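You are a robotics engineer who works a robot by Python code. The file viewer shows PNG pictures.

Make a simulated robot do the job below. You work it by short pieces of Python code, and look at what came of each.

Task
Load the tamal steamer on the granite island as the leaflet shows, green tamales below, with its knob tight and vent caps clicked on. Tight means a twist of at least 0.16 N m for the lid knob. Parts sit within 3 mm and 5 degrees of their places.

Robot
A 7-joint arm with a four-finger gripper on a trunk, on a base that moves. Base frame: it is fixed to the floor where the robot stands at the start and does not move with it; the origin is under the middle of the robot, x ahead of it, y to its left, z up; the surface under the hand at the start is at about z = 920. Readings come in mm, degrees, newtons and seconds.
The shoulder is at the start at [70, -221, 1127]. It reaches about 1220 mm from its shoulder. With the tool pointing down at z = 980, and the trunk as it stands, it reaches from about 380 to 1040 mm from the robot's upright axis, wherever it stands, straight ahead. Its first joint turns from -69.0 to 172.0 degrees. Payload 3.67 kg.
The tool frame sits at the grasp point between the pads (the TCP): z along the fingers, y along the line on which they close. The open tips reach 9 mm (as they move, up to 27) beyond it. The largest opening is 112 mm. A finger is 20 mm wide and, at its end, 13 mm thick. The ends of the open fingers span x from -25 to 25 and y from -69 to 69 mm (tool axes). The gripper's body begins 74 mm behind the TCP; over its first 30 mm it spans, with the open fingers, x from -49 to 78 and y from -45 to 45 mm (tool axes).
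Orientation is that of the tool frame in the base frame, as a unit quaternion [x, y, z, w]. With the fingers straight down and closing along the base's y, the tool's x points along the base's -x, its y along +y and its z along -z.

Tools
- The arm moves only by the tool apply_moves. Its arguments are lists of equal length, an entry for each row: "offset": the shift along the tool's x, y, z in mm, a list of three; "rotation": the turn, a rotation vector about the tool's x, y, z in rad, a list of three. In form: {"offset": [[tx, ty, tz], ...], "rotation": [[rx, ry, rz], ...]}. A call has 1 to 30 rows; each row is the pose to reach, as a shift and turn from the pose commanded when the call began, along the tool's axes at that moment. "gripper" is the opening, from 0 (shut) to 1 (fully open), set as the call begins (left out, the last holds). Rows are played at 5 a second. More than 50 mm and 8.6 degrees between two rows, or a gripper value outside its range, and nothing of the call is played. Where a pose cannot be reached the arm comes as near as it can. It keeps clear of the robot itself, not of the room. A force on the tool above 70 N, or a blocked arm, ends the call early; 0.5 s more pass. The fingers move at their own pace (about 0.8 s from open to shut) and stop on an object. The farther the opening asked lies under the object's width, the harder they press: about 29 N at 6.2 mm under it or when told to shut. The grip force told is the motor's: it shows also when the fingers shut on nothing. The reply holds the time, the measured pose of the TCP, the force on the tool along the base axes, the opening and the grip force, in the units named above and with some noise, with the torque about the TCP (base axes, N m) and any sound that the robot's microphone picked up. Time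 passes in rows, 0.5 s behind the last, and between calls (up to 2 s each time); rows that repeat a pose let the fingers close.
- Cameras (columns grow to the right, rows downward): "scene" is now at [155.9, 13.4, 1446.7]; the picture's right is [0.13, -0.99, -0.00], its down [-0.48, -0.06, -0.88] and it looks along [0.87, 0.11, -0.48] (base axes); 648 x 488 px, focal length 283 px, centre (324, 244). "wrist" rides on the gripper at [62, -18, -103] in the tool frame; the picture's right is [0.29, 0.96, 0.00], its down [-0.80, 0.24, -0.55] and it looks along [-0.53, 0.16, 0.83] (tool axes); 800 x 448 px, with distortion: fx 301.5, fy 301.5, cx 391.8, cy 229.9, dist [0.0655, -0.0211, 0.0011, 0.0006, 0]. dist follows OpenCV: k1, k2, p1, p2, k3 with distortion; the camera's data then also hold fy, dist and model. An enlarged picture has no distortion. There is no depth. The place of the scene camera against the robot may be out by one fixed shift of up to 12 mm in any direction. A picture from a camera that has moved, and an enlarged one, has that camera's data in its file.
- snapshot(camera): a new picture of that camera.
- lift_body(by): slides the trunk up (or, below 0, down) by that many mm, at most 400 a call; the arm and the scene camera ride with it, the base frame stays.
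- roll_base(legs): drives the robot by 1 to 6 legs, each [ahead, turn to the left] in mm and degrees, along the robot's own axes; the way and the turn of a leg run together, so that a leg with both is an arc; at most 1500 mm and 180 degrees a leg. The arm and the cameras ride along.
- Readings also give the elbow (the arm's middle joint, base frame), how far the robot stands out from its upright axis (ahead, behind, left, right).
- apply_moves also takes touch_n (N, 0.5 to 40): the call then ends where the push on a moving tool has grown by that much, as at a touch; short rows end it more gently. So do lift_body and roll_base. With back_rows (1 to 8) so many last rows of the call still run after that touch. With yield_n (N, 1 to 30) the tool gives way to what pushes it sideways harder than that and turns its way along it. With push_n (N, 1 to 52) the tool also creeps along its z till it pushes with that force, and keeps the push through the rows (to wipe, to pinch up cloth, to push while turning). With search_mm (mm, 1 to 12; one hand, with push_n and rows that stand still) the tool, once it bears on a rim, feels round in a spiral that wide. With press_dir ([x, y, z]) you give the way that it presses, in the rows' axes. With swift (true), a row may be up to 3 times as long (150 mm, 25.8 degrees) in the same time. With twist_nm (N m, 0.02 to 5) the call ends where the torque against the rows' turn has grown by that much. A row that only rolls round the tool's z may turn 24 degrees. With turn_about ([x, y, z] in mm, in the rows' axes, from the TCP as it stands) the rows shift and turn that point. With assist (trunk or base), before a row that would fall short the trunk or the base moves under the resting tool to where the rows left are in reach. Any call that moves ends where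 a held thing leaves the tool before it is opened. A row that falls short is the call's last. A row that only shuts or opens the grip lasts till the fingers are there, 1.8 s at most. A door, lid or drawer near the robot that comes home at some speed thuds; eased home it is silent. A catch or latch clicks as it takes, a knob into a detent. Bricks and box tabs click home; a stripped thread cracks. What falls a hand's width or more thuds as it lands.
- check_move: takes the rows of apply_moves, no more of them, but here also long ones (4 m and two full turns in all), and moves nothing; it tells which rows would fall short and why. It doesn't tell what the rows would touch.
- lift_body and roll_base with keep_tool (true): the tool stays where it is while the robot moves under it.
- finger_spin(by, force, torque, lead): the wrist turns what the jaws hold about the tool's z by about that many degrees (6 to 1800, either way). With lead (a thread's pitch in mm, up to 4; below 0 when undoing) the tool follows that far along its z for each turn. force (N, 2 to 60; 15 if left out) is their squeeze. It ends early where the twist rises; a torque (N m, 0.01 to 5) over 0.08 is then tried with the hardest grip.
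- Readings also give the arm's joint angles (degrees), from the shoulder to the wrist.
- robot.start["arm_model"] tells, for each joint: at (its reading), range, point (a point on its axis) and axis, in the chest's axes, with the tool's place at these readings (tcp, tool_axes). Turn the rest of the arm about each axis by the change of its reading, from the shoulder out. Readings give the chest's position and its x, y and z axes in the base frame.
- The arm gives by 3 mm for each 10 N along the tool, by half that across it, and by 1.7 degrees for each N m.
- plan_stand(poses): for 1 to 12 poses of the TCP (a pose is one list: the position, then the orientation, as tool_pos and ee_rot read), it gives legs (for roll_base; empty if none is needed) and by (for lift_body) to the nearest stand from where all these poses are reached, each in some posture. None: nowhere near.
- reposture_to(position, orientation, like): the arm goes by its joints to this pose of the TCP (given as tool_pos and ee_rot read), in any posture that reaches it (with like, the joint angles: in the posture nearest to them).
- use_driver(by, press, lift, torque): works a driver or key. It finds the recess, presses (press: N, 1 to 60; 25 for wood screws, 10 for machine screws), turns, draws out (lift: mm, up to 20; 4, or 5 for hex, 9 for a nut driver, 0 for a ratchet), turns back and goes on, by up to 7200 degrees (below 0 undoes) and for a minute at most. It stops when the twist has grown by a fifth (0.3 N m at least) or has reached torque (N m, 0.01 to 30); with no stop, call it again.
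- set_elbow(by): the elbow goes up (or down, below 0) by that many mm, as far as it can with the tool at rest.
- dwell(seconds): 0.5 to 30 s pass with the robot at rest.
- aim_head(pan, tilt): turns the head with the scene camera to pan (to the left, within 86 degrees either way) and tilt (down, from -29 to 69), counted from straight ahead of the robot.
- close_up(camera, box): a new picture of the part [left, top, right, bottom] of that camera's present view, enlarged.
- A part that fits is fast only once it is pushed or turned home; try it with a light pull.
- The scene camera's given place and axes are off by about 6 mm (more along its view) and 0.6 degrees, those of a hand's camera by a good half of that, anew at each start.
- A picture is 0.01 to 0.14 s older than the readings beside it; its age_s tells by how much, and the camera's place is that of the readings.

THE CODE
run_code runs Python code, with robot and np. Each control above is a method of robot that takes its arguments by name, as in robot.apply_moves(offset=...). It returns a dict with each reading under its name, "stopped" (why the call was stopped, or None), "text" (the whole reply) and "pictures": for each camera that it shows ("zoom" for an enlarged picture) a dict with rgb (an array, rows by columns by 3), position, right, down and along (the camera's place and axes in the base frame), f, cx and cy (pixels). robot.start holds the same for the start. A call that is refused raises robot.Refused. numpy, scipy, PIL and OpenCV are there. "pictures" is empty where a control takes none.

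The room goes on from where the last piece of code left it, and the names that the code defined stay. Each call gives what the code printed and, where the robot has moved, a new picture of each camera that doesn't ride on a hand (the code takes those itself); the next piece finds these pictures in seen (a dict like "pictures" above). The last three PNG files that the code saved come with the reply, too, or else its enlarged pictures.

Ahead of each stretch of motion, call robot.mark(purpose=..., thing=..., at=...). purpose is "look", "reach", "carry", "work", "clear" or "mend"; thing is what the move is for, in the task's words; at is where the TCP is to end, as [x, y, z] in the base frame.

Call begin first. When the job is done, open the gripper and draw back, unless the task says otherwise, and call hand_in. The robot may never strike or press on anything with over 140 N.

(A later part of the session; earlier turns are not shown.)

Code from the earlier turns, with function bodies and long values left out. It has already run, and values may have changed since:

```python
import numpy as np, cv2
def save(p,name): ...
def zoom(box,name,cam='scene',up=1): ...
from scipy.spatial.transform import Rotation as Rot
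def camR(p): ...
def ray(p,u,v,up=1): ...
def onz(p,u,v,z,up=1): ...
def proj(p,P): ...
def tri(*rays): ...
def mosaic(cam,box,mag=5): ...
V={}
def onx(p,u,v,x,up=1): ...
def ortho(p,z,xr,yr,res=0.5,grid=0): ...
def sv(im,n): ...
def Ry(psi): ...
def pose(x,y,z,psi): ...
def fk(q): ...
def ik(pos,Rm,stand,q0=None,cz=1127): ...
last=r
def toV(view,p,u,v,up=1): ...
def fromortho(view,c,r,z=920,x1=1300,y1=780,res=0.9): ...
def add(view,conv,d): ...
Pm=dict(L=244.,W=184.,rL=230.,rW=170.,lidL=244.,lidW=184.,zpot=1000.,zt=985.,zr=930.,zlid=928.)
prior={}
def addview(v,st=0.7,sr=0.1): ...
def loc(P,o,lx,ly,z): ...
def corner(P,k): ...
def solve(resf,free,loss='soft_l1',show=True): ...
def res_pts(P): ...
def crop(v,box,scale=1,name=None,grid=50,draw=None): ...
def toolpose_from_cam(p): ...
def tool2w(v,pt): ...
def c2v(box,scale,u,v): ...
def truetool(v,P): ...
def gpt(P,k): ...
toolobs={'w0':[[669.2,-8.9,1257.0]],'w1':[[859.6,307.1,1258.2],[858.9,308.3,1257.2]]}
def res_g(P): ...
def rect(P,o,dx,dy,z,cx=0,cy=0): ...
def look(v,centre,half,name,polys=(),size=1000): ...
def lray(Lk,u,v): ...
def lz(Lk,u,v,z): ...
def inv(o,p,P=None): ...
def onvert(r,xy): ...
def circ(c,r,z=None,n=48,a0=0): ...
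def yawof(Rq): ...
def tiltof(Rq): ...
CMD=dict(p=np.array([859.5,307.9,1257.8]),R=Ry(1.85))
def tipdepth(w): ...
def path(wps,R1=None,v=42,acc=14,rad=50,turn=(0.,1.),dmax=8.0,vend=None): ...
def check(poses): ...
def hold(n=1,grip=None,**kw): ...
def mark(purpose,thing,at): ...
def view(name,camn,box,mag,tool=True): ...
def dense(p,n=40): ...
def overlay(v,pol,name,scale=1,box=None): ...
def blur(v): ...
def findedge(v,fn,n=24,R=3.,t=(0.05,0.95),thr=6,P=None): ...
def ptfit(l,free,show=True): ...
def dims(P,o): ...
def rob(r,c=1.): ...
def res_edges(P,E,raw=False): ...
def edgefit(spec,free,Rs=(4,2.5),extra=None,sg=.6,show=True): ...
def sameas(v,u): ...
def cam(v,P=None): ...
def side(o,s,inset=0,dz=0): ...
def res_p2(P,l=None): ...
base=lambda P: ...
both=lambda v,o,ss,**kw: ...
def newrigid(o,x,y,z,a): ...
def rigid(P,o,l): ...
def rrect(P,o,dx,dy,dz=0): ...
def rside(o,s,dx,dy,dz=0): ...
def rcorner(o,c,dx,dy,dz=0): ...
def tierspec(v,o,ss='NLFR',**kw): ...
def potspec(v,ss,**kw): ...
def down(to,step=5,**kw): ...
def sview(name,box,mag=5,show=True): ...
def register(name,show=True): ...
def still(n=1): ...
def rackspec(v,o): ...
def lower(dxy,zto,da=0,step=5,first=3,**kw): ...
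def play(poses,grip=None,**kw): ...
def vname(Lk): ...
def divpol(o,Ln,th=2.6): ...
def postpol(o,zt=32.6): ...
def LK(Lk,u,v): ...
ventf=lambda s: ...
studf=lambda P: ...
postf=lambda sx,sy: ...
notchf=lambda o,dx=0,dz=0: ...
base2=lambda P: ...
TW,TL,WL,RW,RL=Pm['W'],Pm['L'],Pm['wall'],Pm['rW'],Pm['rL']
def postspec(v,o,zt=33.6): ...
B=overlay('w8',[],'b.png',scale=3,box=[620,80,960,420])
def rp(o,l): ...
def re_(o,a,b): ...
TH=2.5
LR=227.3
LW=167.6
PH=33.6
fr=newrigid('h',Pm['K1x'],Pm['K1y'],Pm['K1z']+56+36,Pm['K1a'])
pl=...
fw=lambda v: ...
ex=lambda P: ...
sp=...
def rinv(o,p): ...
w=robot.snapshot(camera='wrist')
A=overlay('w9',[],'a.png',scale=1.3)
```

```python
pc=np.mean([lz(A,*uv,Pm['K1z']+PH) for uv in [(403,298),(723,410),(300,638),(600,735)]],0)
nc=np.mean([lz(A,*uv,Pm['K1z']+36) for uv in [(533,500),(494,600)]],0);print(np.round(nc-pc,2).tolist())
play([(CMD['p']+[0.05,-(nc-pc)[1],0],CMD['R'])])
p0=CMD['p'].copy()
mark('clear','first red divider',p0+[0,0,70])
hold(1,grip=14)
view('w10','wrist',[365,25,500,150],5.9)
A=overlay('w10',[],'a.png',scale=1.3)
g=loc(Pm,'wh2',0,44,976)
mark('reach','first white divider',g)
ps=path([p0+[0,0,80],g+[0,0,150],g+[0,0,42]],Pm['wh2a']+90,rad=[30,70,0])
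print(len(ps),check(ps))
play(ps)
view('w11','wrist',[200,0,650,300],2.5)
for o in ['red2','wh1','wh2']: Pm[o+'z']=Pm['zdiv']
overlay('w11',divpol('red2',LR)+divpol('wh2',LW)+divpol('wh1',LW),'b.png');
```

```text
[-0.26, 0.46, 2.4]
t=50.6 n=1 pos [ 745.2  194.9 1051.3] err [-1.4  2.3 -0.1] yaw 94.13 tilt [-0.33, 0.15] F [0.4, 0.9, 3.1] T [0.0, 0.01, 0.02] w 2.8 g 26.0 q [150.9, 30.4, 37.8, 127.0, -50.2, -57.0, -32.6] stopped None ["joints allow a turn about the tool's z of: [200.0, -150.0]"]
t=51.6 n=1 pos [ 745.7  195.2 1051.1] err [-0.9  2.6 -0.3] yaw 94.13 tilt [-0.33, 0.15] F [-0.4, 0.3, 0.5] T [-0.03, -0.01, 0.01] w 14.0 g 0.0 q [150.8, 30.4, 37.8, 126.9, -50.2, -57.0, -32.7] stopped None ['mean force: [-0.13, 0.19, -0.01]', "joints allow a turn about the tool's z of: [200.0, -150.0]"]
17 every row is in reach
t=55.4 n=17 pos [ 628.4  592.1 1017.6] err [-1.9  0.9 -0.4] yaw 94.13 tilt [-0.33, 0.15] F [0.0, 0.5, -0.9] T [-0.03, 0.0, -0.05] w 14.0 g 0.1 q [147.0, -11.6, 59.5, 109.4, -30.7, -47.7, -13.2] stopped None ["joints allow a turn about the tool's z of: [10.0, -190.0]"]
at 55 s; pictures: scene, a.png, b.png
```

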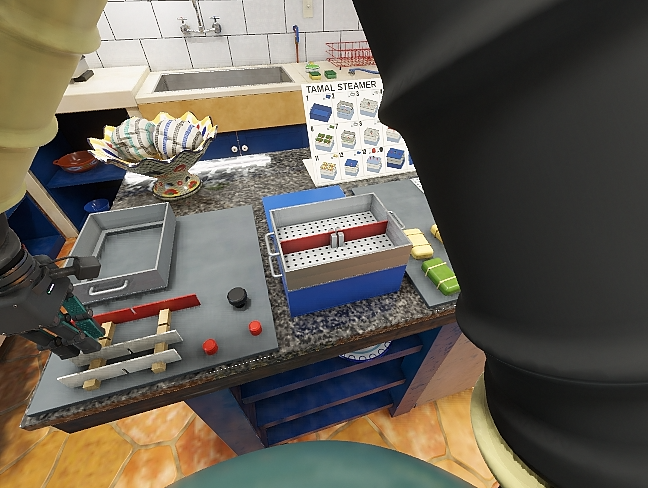

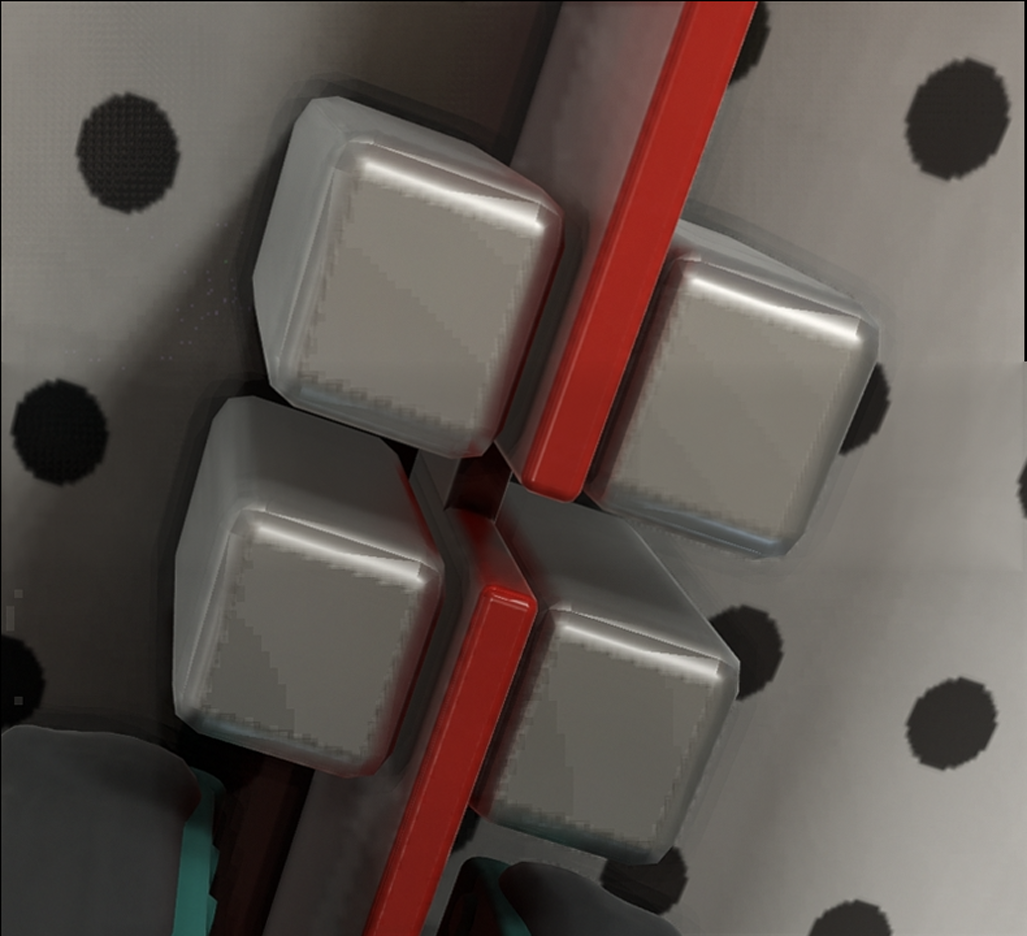

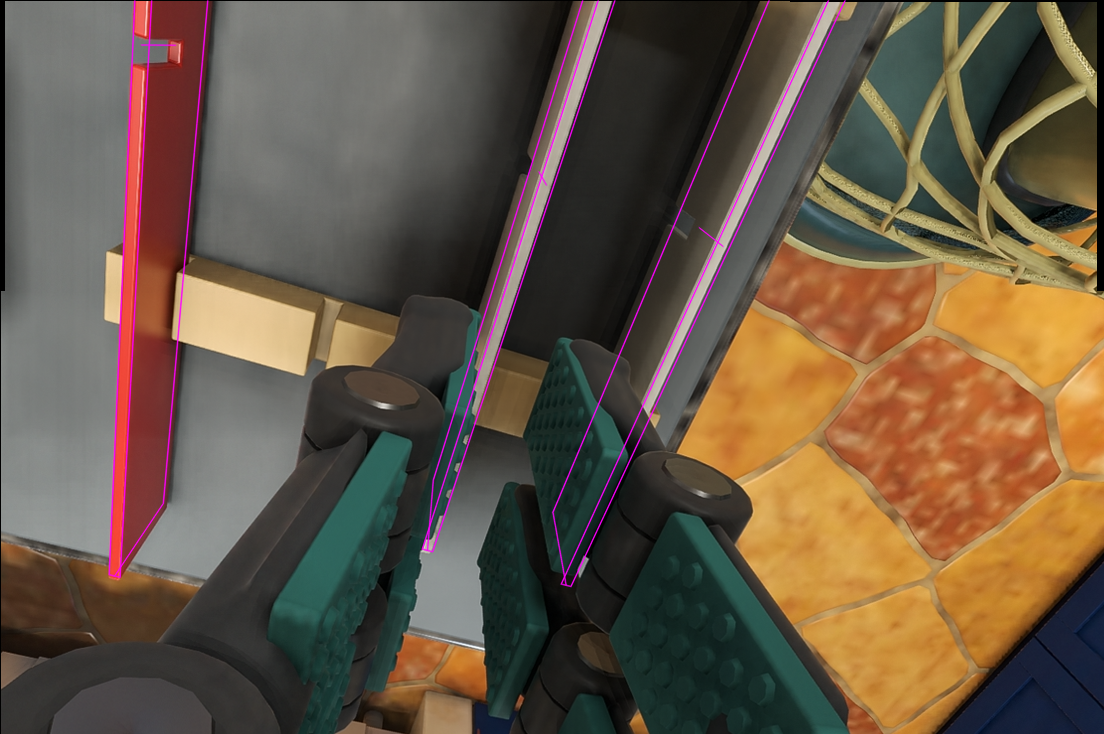

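```python
A=overlay('w11',[],'b.png')
pl=[('w11',notchf('red2'),np.array([139,51.])),('w11',notchf('red2',0,-18),np.array([174,52.])),('w11',notchf('wh1',1.3,-18),np.array([690,229.]))]
toolobs['w11']=toolobs['w11'][:1]
def res_tool(P,v): return np.concatenate([(truetool(v,P)[0]-t)/0.8 for t in toolobs[v]])
sp=[('w11',re_('red2',[TH/2,5,-.3],[TH/2,105,-.3])),('w11',re_('wh2',[-TH/2,-25,-.3],[-TH/2,35,-.3])),('w11',re_('wh1',[-TH/2,-35,-.3],[-TH/2,35,-.3]))]
edgefit(sp,fw('w11'),Rs=(4,2),extra=lambda P:np.r_[res_p2(P,pl)/1.5,res_tool(P,'w11')])
tt=truetool('w11',Pm)[0];print(tt,CMD['p'],toolpose_from_cam(V['w11'])[0],last['tool_pos'])
CMD['p']=tt.copy()
play(path([g],v=22,acc=9,vend=7))
hold(1,grip=0)
tgt=rigid(Pm,'K1',[44,0,42.5])
mark('carry','first white divider',tgt)
ps=path([g+[0,0,150],tgt+[0,0,80],tgt+[0,0,56]],Pm['K1a'],v=40,acc=11,rad=[70,22,0],turn=(.3,.93))
print(len(ps),check(ps))
```

```text
w11_0=-0.22(0.26)  w11_1=-0.85(0.28)  w11_2=0.23(0.16)  w11_3=0.06(0.09)  w11_4=0.01(0.08)  w11_5=0.04(0.07)
edges n/med/sd: 24/0.0/0.2 24/-0.1/0.1 24/0.1/0.1
[ 629.4  591.1 1017.6] [ 630.3  591.2 1018. ] [ 629.6  592.1 1017.5] [628.4, 592.1, 1017.6]
t=56.8 n=5 pos [631.2 592.5 978.2] err [0.9 1.3 2.2] yaw 94.13 tilt [-0.33, 0.15] F [0.4, -0.7, 0.0] T [-0.02, 0.04, -0.02] w 14.0 g 0.0 q [143.0, -12.8, 58.8, 110.3, -36.1, -45.1, -9.1] stopped None ["joints allow a turn about the tool's z of: [0.0, -190.0]"]
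t=57.3 n=1 pos [631.1 592.4 978.2] err [0.8 1.2 2.2] yaw 94.13 tilt [-0.33, 0.15] F [-0.2, 0.5, 0.8] T [-0.09, 0.01, 0.01] w 2.9 g 25.9 q [143.1, -12.8, 58.8, 110.3, -36.1, -45.0, -9.1] stopped None ['mean force: [-0.14, 0.04, 0.07]', "joints allow a turn about the tool's z of: [0.0, -190.0]"]
22 every row is in reach
at 57 s; pictures: scene, b.png
```

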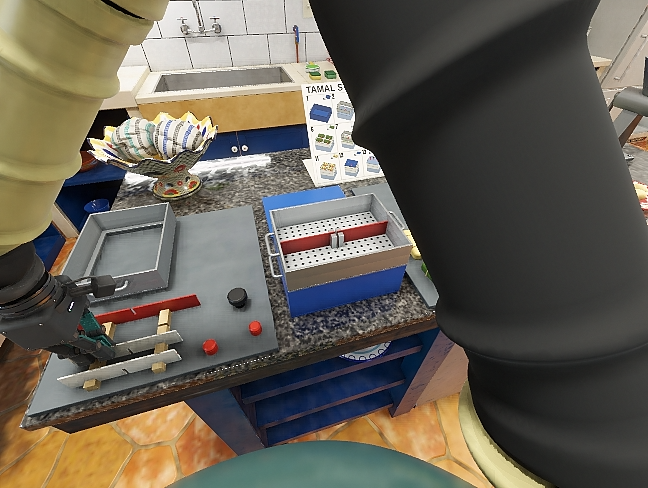

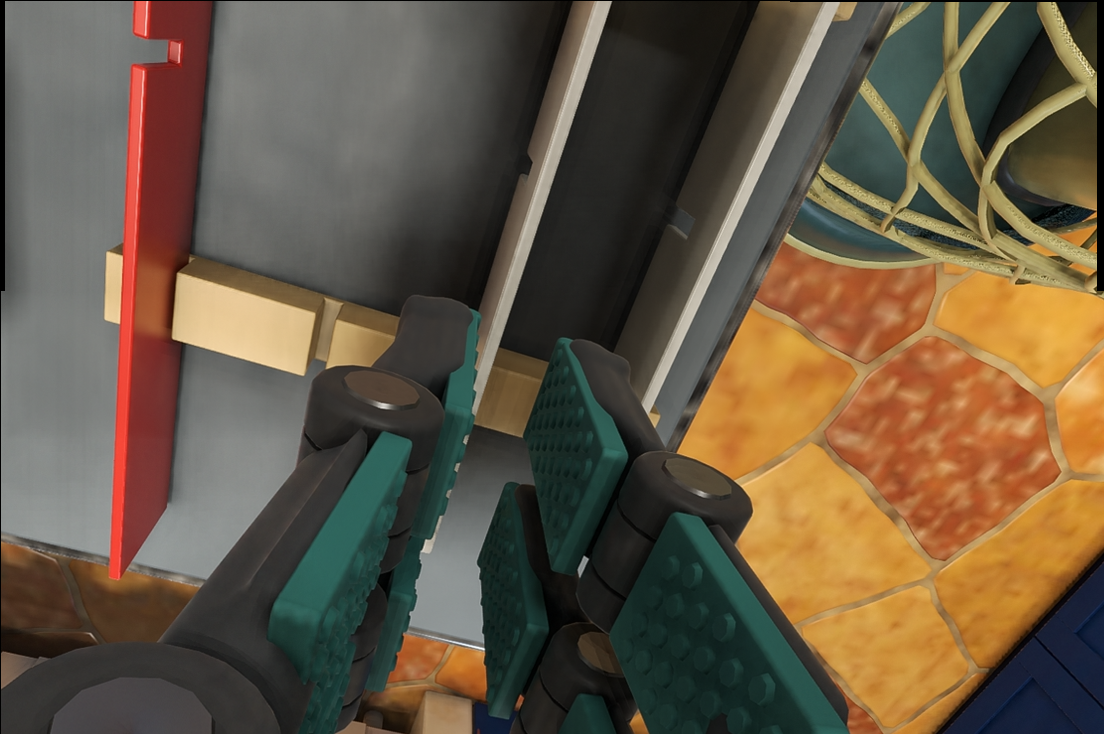

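```python
ps=path([g+[0,0,152],tgt+[0,0,82],tgt+[0,0,58]],Pm['K1a'],v=40,acc=11,rad=[70,22,0],turn=(.3,.93))
play(ps)
view('w12','wrist',[200,0,650,300],3.5)
sview('s12',[255,165,415,295],5.9)
B=overlay('w12',[],'b.png')
A=overlay('s12',[],'a.png',scale=2,box=[200,100,760,600])
```

```text
t=62.2 n=22 pos [ 794.6  152.4 1109.5] err [ 0.6 -0.  -0.5] yaw 4.13 tilt [-0.23, -0.01] F [-0.5, -0.3, -0.8] T [-0.01, 0.0, -0.05] w 2.9 g 25.1 q [163.3, 16.0, 18.9, 119.3, -25.6, -52.4, 28.7] stopped None ["joints allow a turn about the tool's z of: [120.0, -230.0]"]
s12 n 61 reported [-0.1  0.1 -0.3] moved [-0.07, -0.17, -0.43] med res 0.09
at 62 s; pictures: scene, b.png, a.png
```

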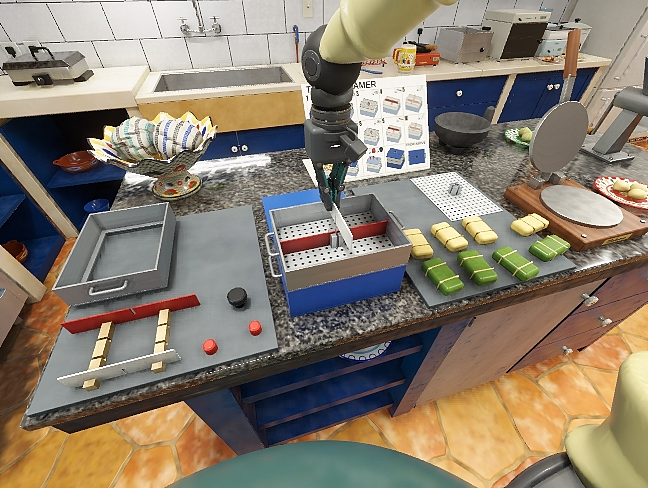

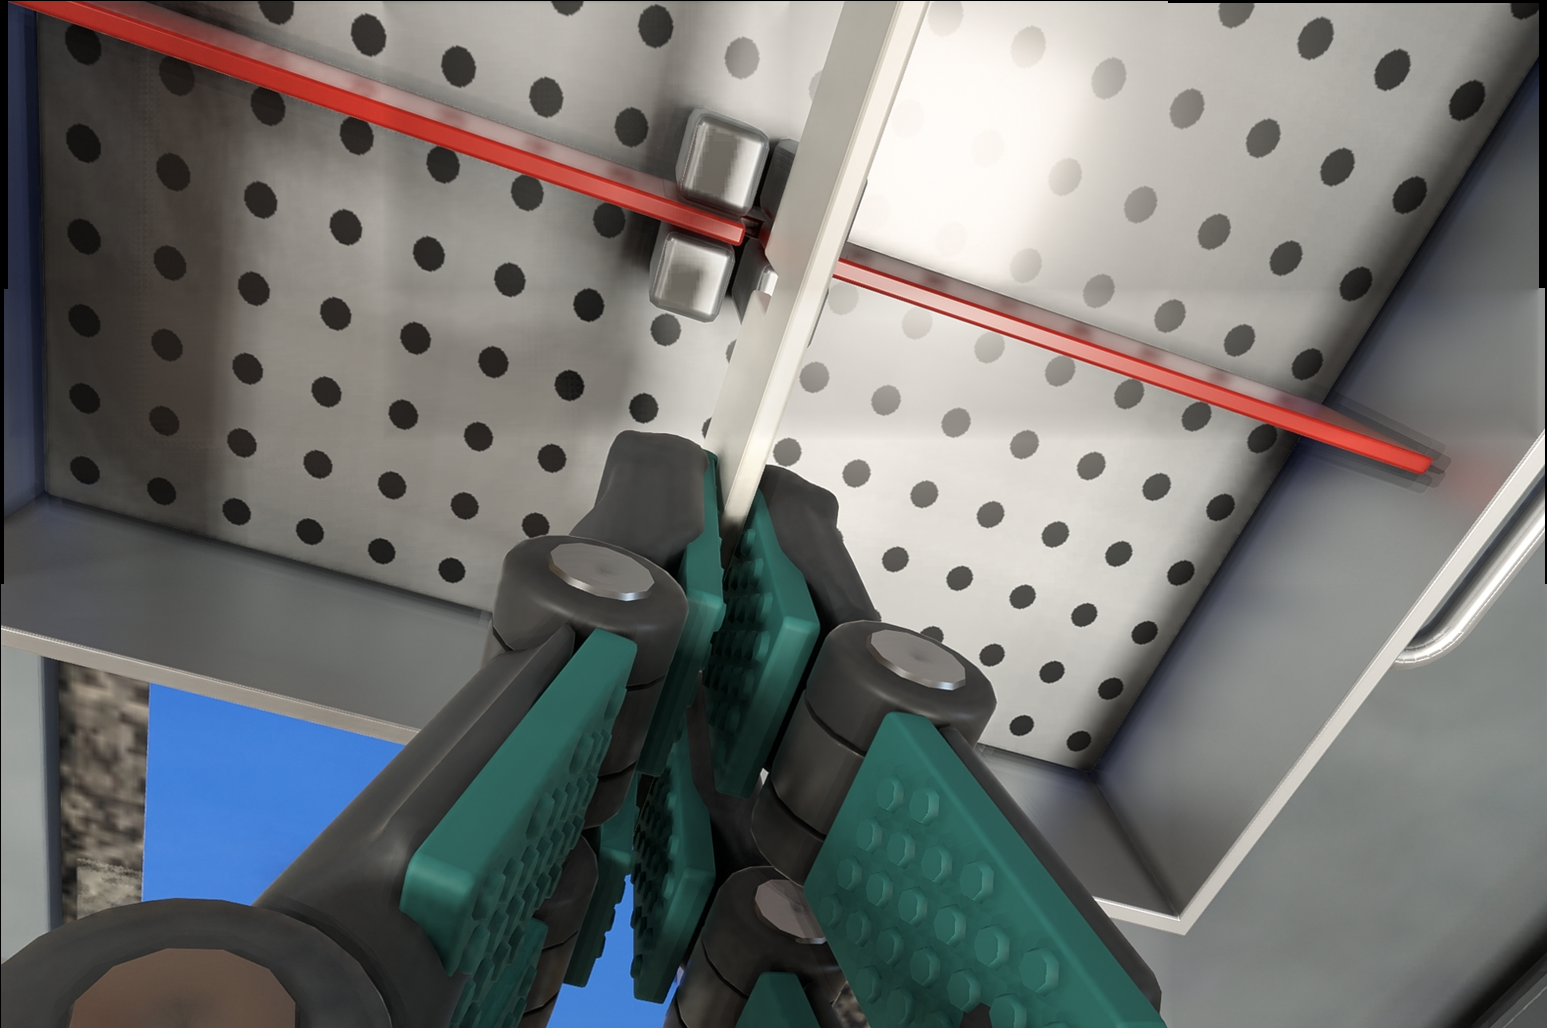

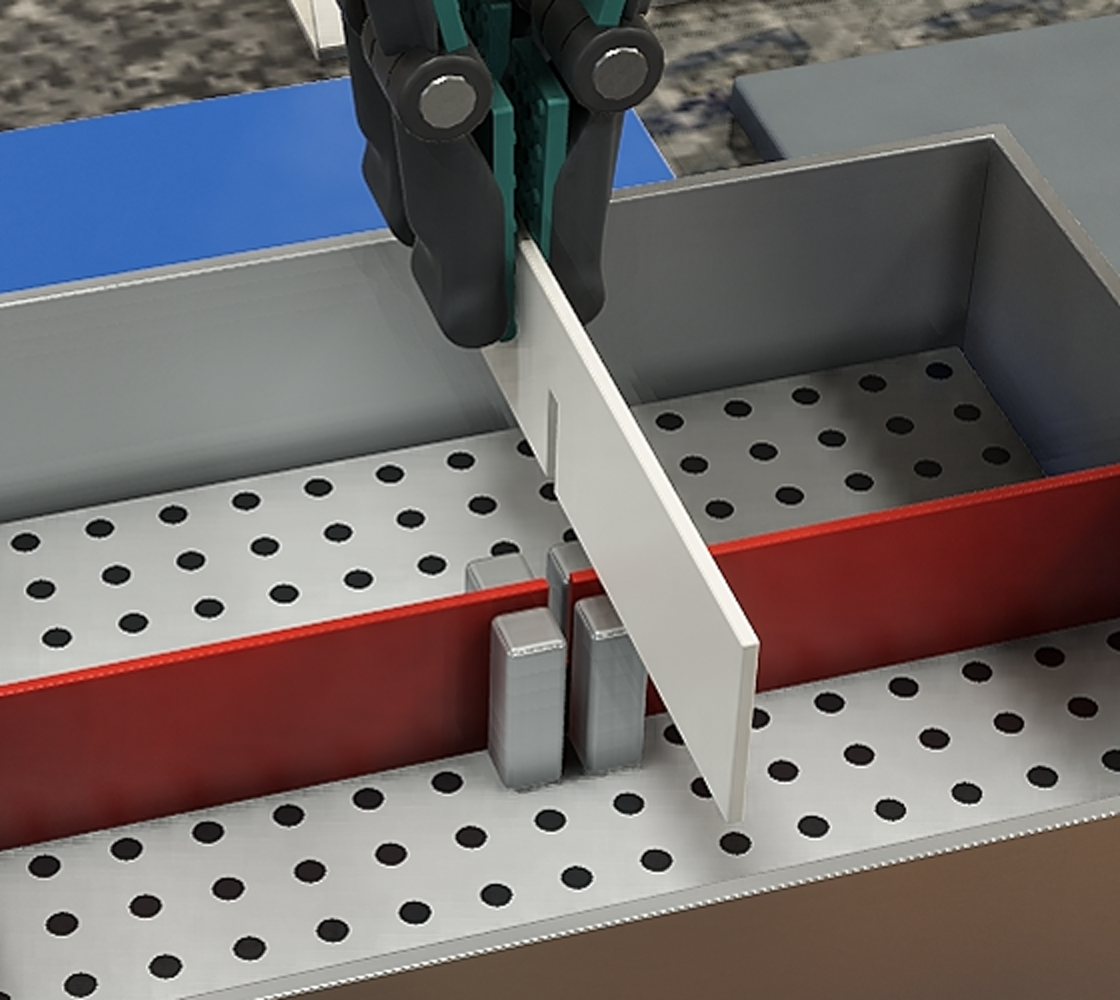

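```python
fr=newrigid('h',Pm['K1x'],Pm['K1y'],Pm['K1z']+56+36,Pm['K1a']-90)
fR=newrigid('R1',Pm['K1x'],Pm['K1y'],Pm['K1z']+36,Pm['K1a'])
pl=[('s12',rp('h',[0,-LW/2,0]),LK(A,749,645)),('s12',rp('h',[0,-LW/2,-36]),LK(A,735,822)),('s12',rp('h',[-TH/2,0,-18]),LK(A,554,397)),('s12',rp('h',[-TH/2,0,-36]),LK(A,552,488)),
('w12',rp('h',[TH/2,0,-36]),np.array([759,271.])),('w12',rp('h',[TH/2,0,-18]),np.array([772,296.])),('w12',rp('K1',[-7.36,-7.36,PH]),np.array([728,163.])),('w12',rp('K1',[7.36,-7.36,PH]),np.array([694,278.])),
('w12',rcorner('T1','FL',TW,TL),np.array([1186,935.])),('w12',rp('R1',[0,-2.2,0]),np.array([742,236.])),('w12',rp('R1',[0,LR/2,0]),np.array([1430,466.])),('s12',rp('K1',[-7.36,7.36,PH]),LK(A,528,631)),('s12',rp('R1',[0,0,0]),LK(A,559,581))]
ex=lambda P:res_p2(P,pl)
solve(ex,fr+fw('w12')+['R1x','R1y','R1a'],loss='linear',show=False)
sp=tierspec('w12','T1','F',t=(.6,.9))+tierspec('w12','T1','L',t=(.55,.95))+tierspec('s12','T1','N',t=(.4,.95))+tierspec('s12','T1','L')
sp+=[('w12',re_('h',[TH/2,-35,-36],[TH/2,-4,-36])),('w12',re_('h',[-TH/2,-25,-.3],[-TH/2,15,-.3])),('s12',re_('h',[-TH/2,-80,-36],[-TH/2,-5,-36])),('s12',re_('h',[TH/2,-80,-.3],[TH/2,10,-.3]))]
sp+=[('w12',re_('R1',[TH/2,-80,-.3],[TH/2,-15,-.3])),('w12',re_('R1',[TH/2,20,-.3],[TH/2,105,-.3])),('s12',re_('R1',[TH/2,20,-.3],[TH/2,105,-.3])),('s12',re_('R1',[TH/2,-35,-.3],[TH/2,-105,-.3]))]
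edgefit(sp,fr+fw('w12')+fw('s12')+['R1x','R1y','R1a','R1z','R1u'],Rs=(4,2),extra=ex)
print(ex(Pm))
for l in ([0,0,-36],[0,0,0],[0,LW/2,-36],[0,-LW/2,-36]): print(l,np.round(rinv('K1',rigid(Pm,'h',l)),2).tolist())
print('red notch',np.round(rinv('K1',rigid(Pm,'R1',[0,0,0])),2).tolist())
print(truetool('w12',Pm)[0],CMD['p'])
```

```text
hx=751.77(0.16)  hy=149.52(0.12)  hz=1102.19(0.27)  ha=-85.97(0.13)  hu=-0.32(0.20)  hv=-0.22(0.13)  w12_0=0.51(0.26)  w12_1=0.14(0.20)  w12_2=-1.13(0.18)  w12_3=-0.03(0.08)  w12_4=0.15(0.07)  w12_5=0.07(0.04)  s12_0=-0.20(0.24)  s12_1=0.05(0.21)  s12_2=0.14(0.25)  s12_3=0.01(0.02)  s12_4=0.02(0.02)  s12_5=-0.00(0.03)  R1x=750.20(0.09)  R1y=149.00(0.14)  R1a=4.30(0.06)  R1z=1046.67(0.18)  R1u=0.05(0.11)
edges n/med/sd: 20/-0.5/0.2 21/0.0/0.1 4/-1.6/0.0 17/0.5/0.3 24/-0.2/0.0 24/0.3/0.3 24/0.3/0.2 24/-0.0/0.2 19/0.3/0.1 16/0.4/1.1 24/-0.2/0.1 24/0.1/0.1 24/-0.2/0.4 24/0.4/0.3 24/-0.1/0.0 24/-0.3/0.2
[ 1.2 -0.6  0.3  1.1 -0.   1.3 -0.4 -1.1 -0.8 -0.3 -0.8  0.1 -2.4  2.7 -0.4 -1.8  1.1  0.3  0.3  0.6 -0.9  1.2  0.4 -0.5 -0.  -1.4]
[0, 0, -36] [1.45, -0.08, 56.67]
[0, 0, 0] [1.65, 0.06, 92.67]
[0, 83.8, -36] [85.25, -0.06, 56.2]
[0, -83.8, -36] [-82.35, -0.1, 57.15]
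red notch [0.04, -0.35, 37.16]
[ 795.7  152.5 1108.9] [ 794.   152.4 1110. ]
at 62 s; pictures: none, as the robot has not moved
```

```python
lower([-1.4,-0.2],1052,first=4,touch_n=4)
w=robot.snapshot(camera='wrist'); save(w['pictures']['wrist'],'w.png')
zoom([270,180,410,285],'a.png',up=1.6);
```

```text
t=63.9 n=12 pos [ 795.3  153.8 1088.9] err [ 2.7  1.6 36.9] yaw 4.13 tilt [-0.11, -0.0] F [0.2, -0.5, -0.2] T [0.02, -0.02, 0.01] w 2.9 g 25.1 q [162.2, 15.4, 18.3, 120.4, -26.1, -49.9, 28.9] stopped stopped in row 6: the force on the tool changed by as much as was asked; the commanded pose now lies on the row's line, as far along as the tool got ["joints allow a turn about the tool's z of: [120.0, -230.0]", "stopped in row 6: the force on the tool changed by as much as was asked; the commanded pose now lies on the row's line, as far along as the tool got"]
at 64 s; pictures: scene, w.png, a.png
```

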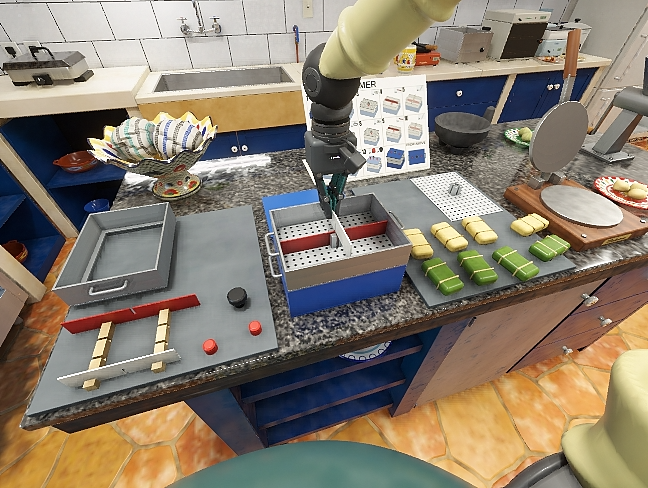

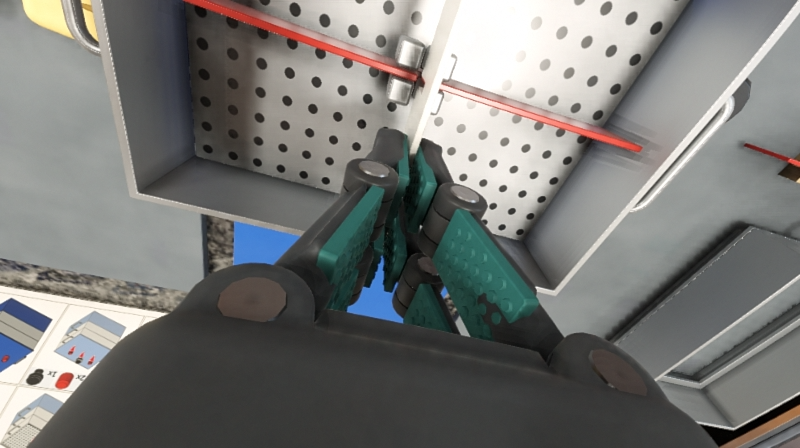

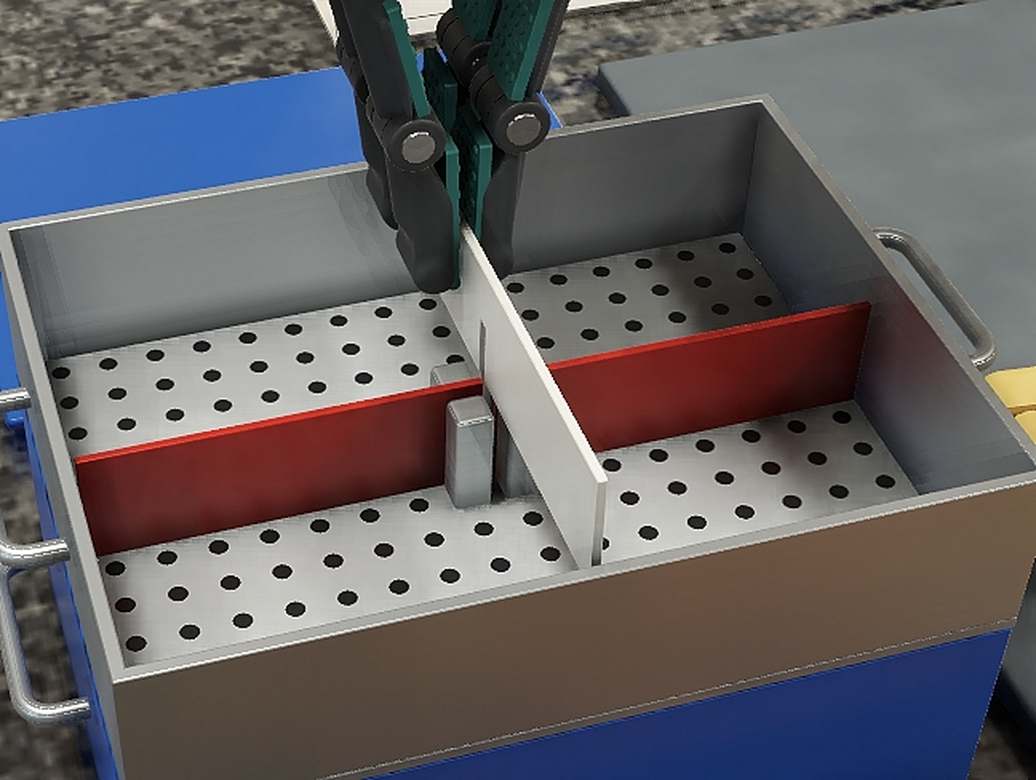

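```python
view('w13','wrist',[365,25,500,150],5.9)
B=overlay('w13',[],'b.png',scale=1.4)
sview('s13',[255,165,415,295],5.9)
A=look('s13',rigid(Pm,'K1',[0,0,35]),30,'a.png')
```

```text
s13 n 59 reported [ 0.1  0.  -0.4] moved [-0.31, -0.14, -0.54] med res 0.09
at 64 s; pictures: b.png, a.png
```

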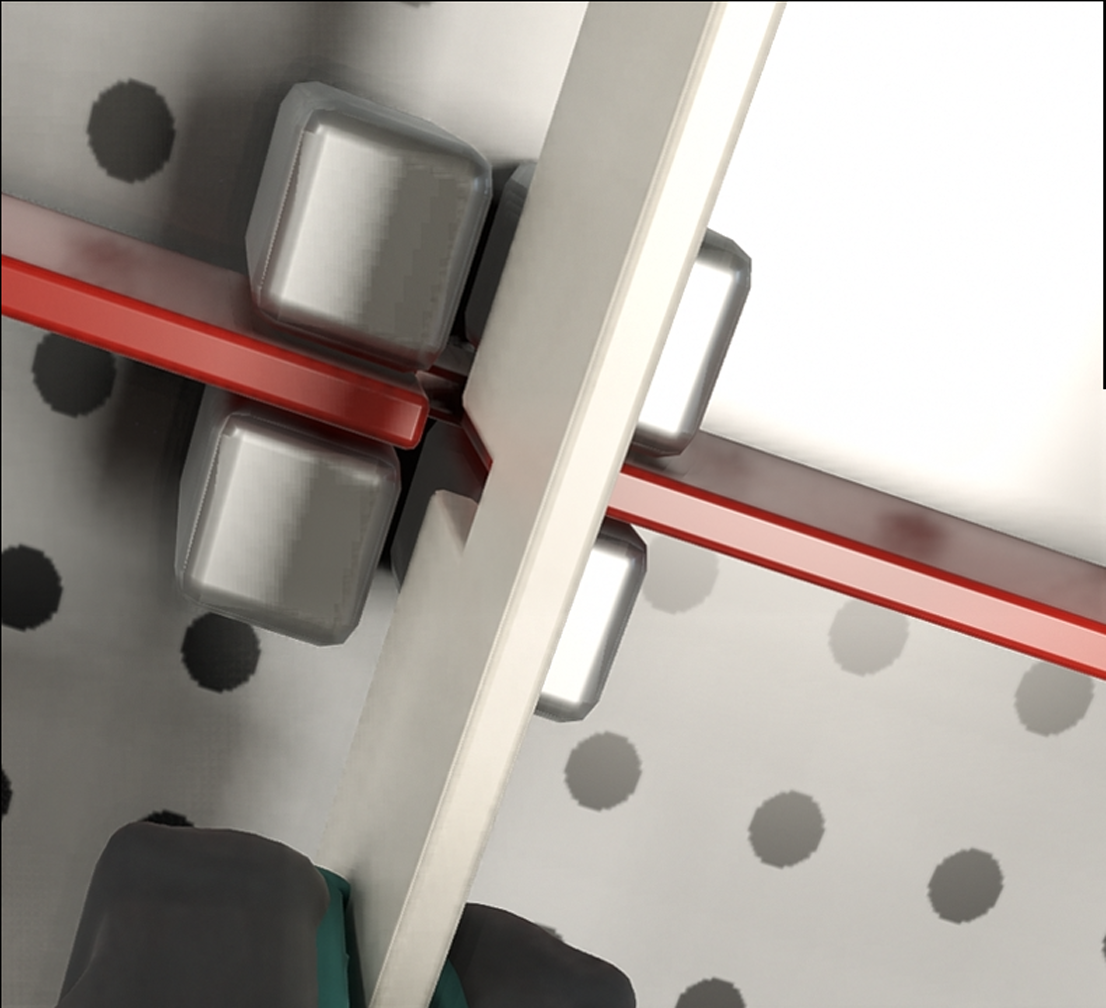

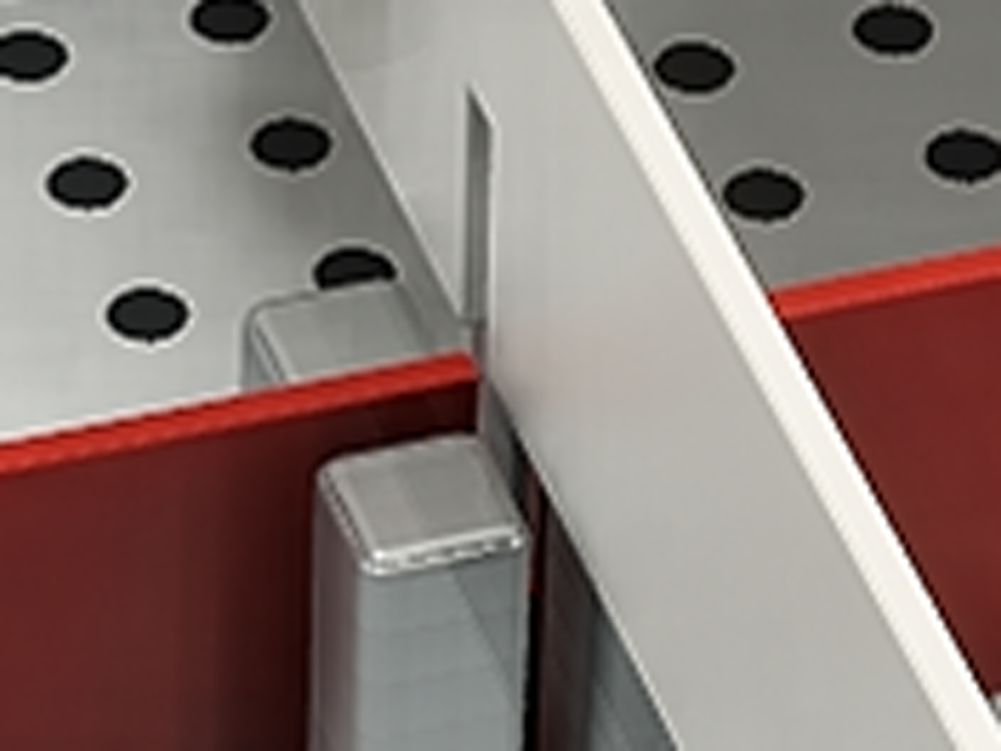

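```python
zt=Pm['K1z']+36.5
wn=(lz(B,463,408,zt)+lz(B,436,492,zt))/2;rn=(lz(B,429,405,zt)+lz(B,415,448,zt))/2
pc=np.mean([lz(B,*uv,Pm['K1z']+PH) for uv in [(372,243),(293,527)]],0)
Rk=Rot.from_euler('z',-Pm['K1a'],degrees=True)
print('white centre vs red notch centre',Rk.apply(wn-rn)+[0,1.25-2.2,0],' vs slot',Rk.apply(wn-pc)+[0,1.25-7.36,0],CMD['p'])
mark('mend','first white divider',tgt)
p0=CMD['p'].copy();p1=p0+[-0.8,-1.1,0.6]
play([(p1,CMD['R']),(p1+[0,0,-2],CMD['R'])]+[(np.r_[p1[:2],z],CMD['R']) for z in np.linspace(p1[2]-6,1052,8)],touch_n=4)
view('w14','wrist',[365,25,500,150],5.9)
B=overlay('w14',[],'b.png',scale=1.4)
```

```text
white centre vs red notch centre [0.7 0.9 0. ]  vs slot [0.7 0.8 2.9] [ 792.6  152.2 1088.9]
t=66.0 n=10 pos [ 792.2  151.9 1069.3] err [ 0.4  0.8 17.3] yaw 4.13 tilt [-0.23, -0.01] F [-0.1, 0.1, 0.0] T [-0.02, -0.02, -0.01] w 2.9 g 25.0 q [161.0, 14.9, 17.6, 121.4, -26.6, -47.4, 29.0] stopped stopped in row 8: the force on the tool changed by as much as was asked; the commanded pose now lies on the row's line, as far along as the tool got ["joints allow a turn about the tool's z of: [130.0, -230.0]", "stopped in row 8: the force on the tool changed by as much as was asked; the commanded pose now lies on the row's line, as far along as the tool got"]
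at 66 s; pictures: scene, b.png
```

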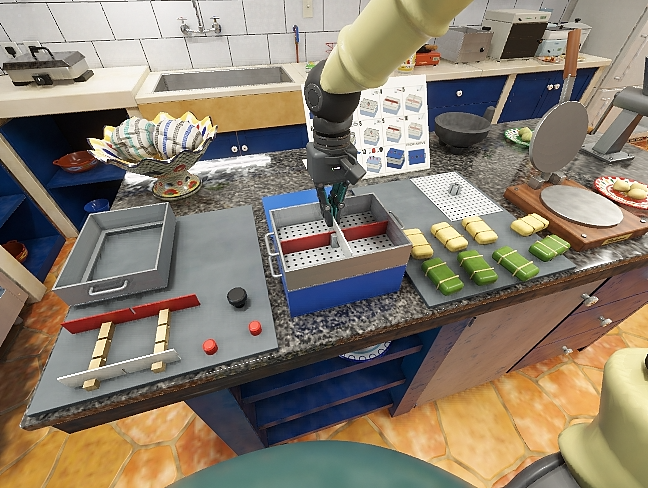

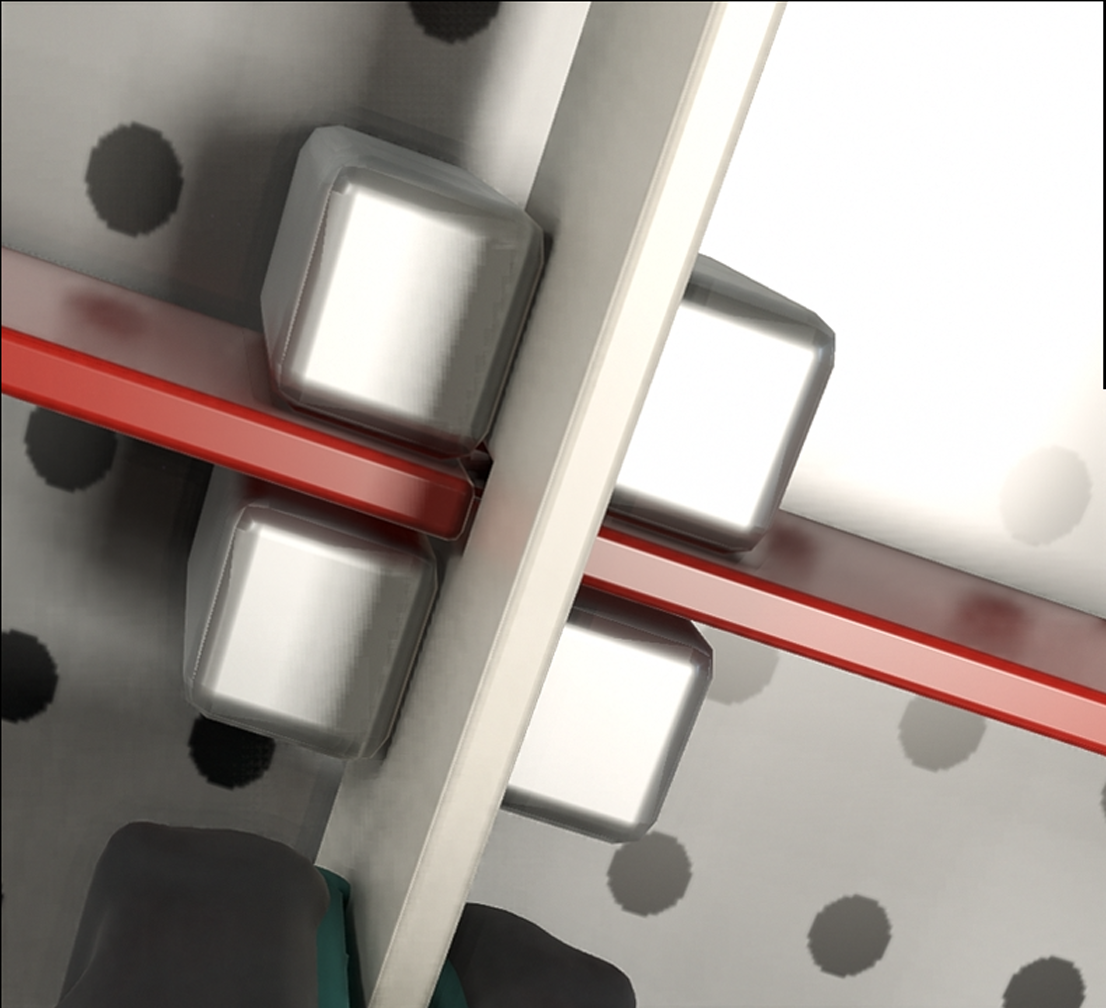

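```python
# the held divider is fixed in the camera's frame: carry its notch over from the last view
c13,c14=cam('w13'),cam('w14')
def carry(p,ca,cb): return cb['position']+camR(cb).T@(camR(ca)@(p-ca['position']))
w2=carry(wn,c13,c14);print('white bottom z',w2[2]-Pm['K1z'])
zt=Pm['K1z']+36.5
rn=(lz(B,474,489,zt)+lz(B,457,541,zt))/2
pc=np.mean([lz(B,*uv,Pm['K1z']+PH) for uv in [(405,316),(311,628)]],0)
print('vs red notch',np.round(Rk.apply(w2-rn)+[0,1.25-2.2,0],2).tolist(),'vs slot',np.round(Rk.apply(w2-pc)+[0,1.25-7.36,0],2).tolist())
overlay('w14',[],'b.png',scale=6,box=[270,280,450,440])
sview('s14',[300,205,400,280],5.9)
A=look('s14',rigid(Pm,'K1',[0,0,35]),25,'a.png')
```

```text
white bottom z 16.26843323644755
vs red notch [-0.27, -0.18, -20.23] vs slot [-0.56, -0.09, -17.33]
s14 no registration 0
at 66 s; pictures: b.png, a.png
```

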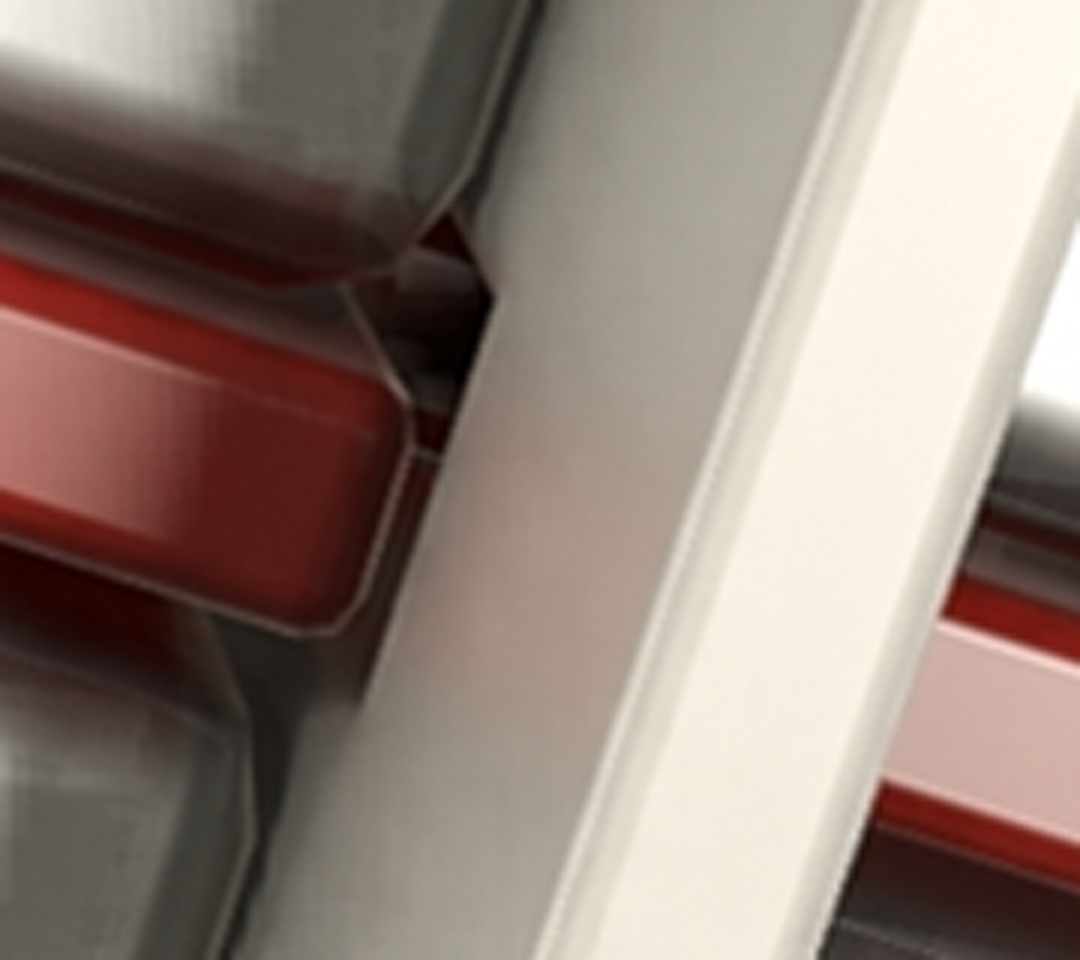

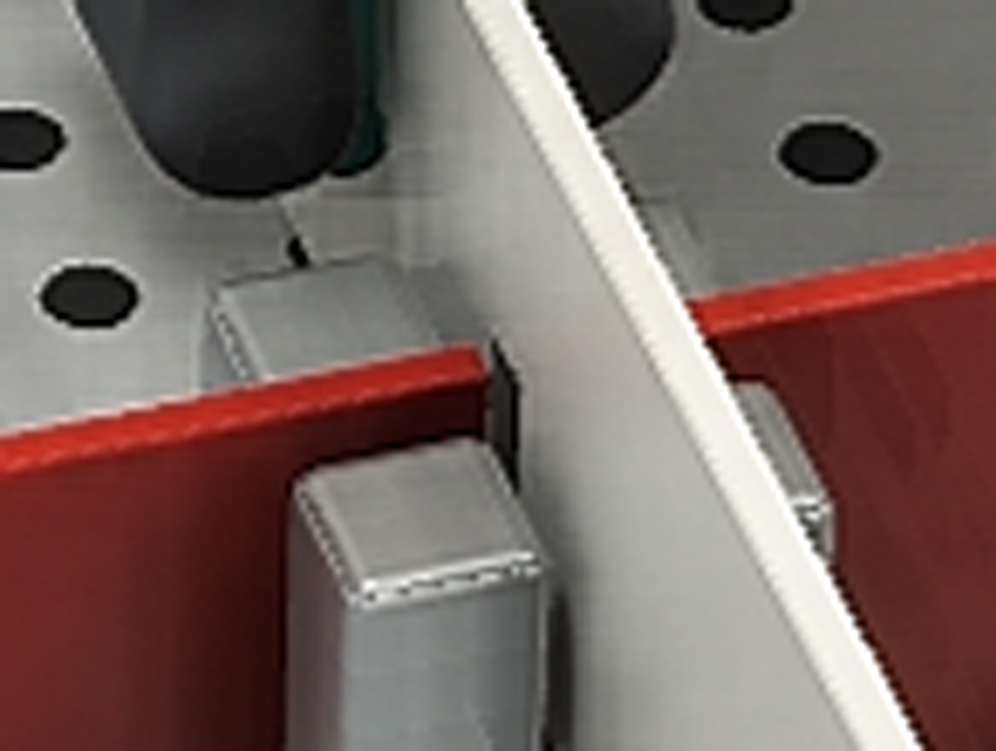

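```python
mark('carry','first white divider',tgt)
p0=CMD['p'].copy();p1=p0+[0.35,0.25,0]
play([(p1+[0,0,-1],CMD['R'])]+[(np.r_[p1[:2],z],CMD['R']) for z in np.linspace(p1[2]-4,1051,5)],touch_n=6)
view('w15','wrist',[365,25,500,150],5.9)
B=overlay('w15',[],'b.png',scale=1.4)
```

```text
t=67.9 n=6 pos [ 792.8  151.7 1054.6] err [0.6 0.3 3.6] yaw 4.13 tilt [-0.11, -0.0] F [-0.6, 0.1, 0.8] T [0.01, -0.07, 0.02] w 2.9 g 25.2 q [159.8, 14.3, 17.1, 121.9, -27.0, -45.5, 29.3] stopped stopped in row 6: the force on the tool changed by as much as was asked; the commanded pose now lies on the row's line, as far along as the tool got ["joints allow a turn about the tool's z of: [120.0, -230.0]", "stopped in row 6: the force on the tool changed by as much as was asked; the commanded pose now lies on the row's line, as far along as the tool got"]
at 68 s; pictures: scene, b.png
```

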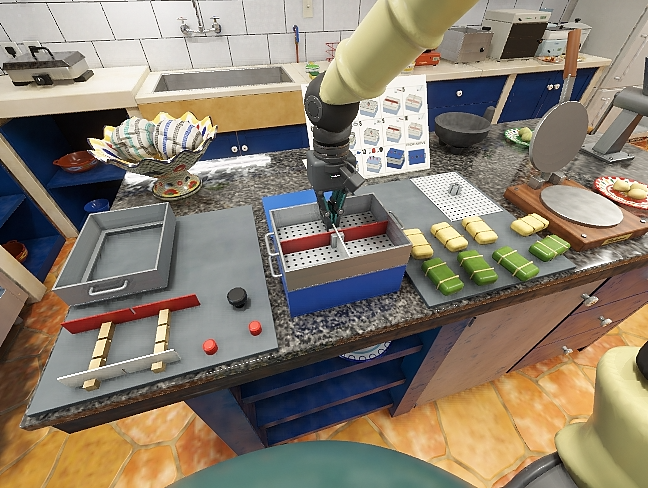

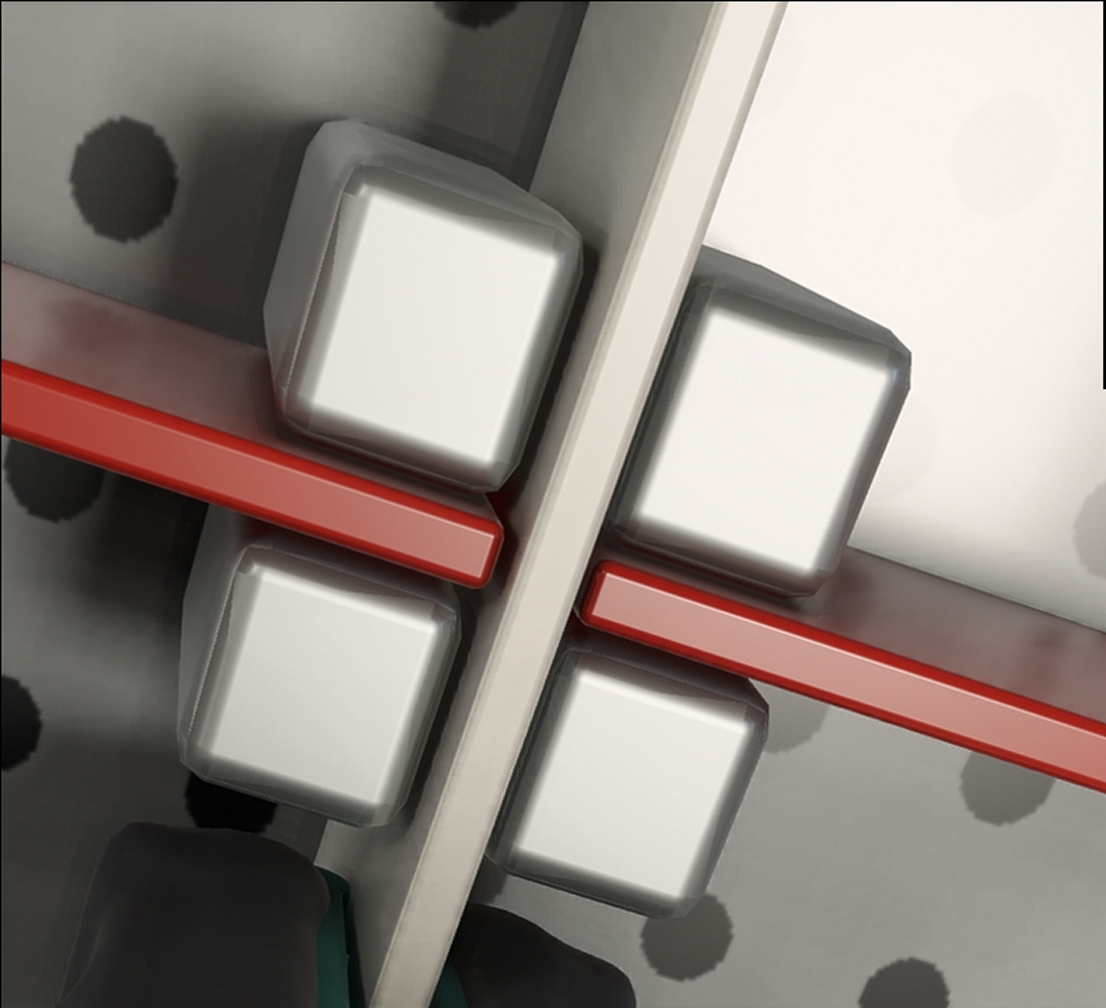

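```python
sview('s15',[390,200,590,320],5.9)
c=np.array([720,-215,945])
A=look('s15',c,200,'a.png',size=1500);B=look('s0',c,215,'b.png',size=1500);C=look('w0',np.array([715,-110,945]),110,'c.png',size=1200)
```

```text
s15 n 123 reported [-0.1 -0.1 -0.3] moved [0.05, 0.09, -0.56] med res 0.12
at 68 s; pictures: a.png, b.png, c.png
```

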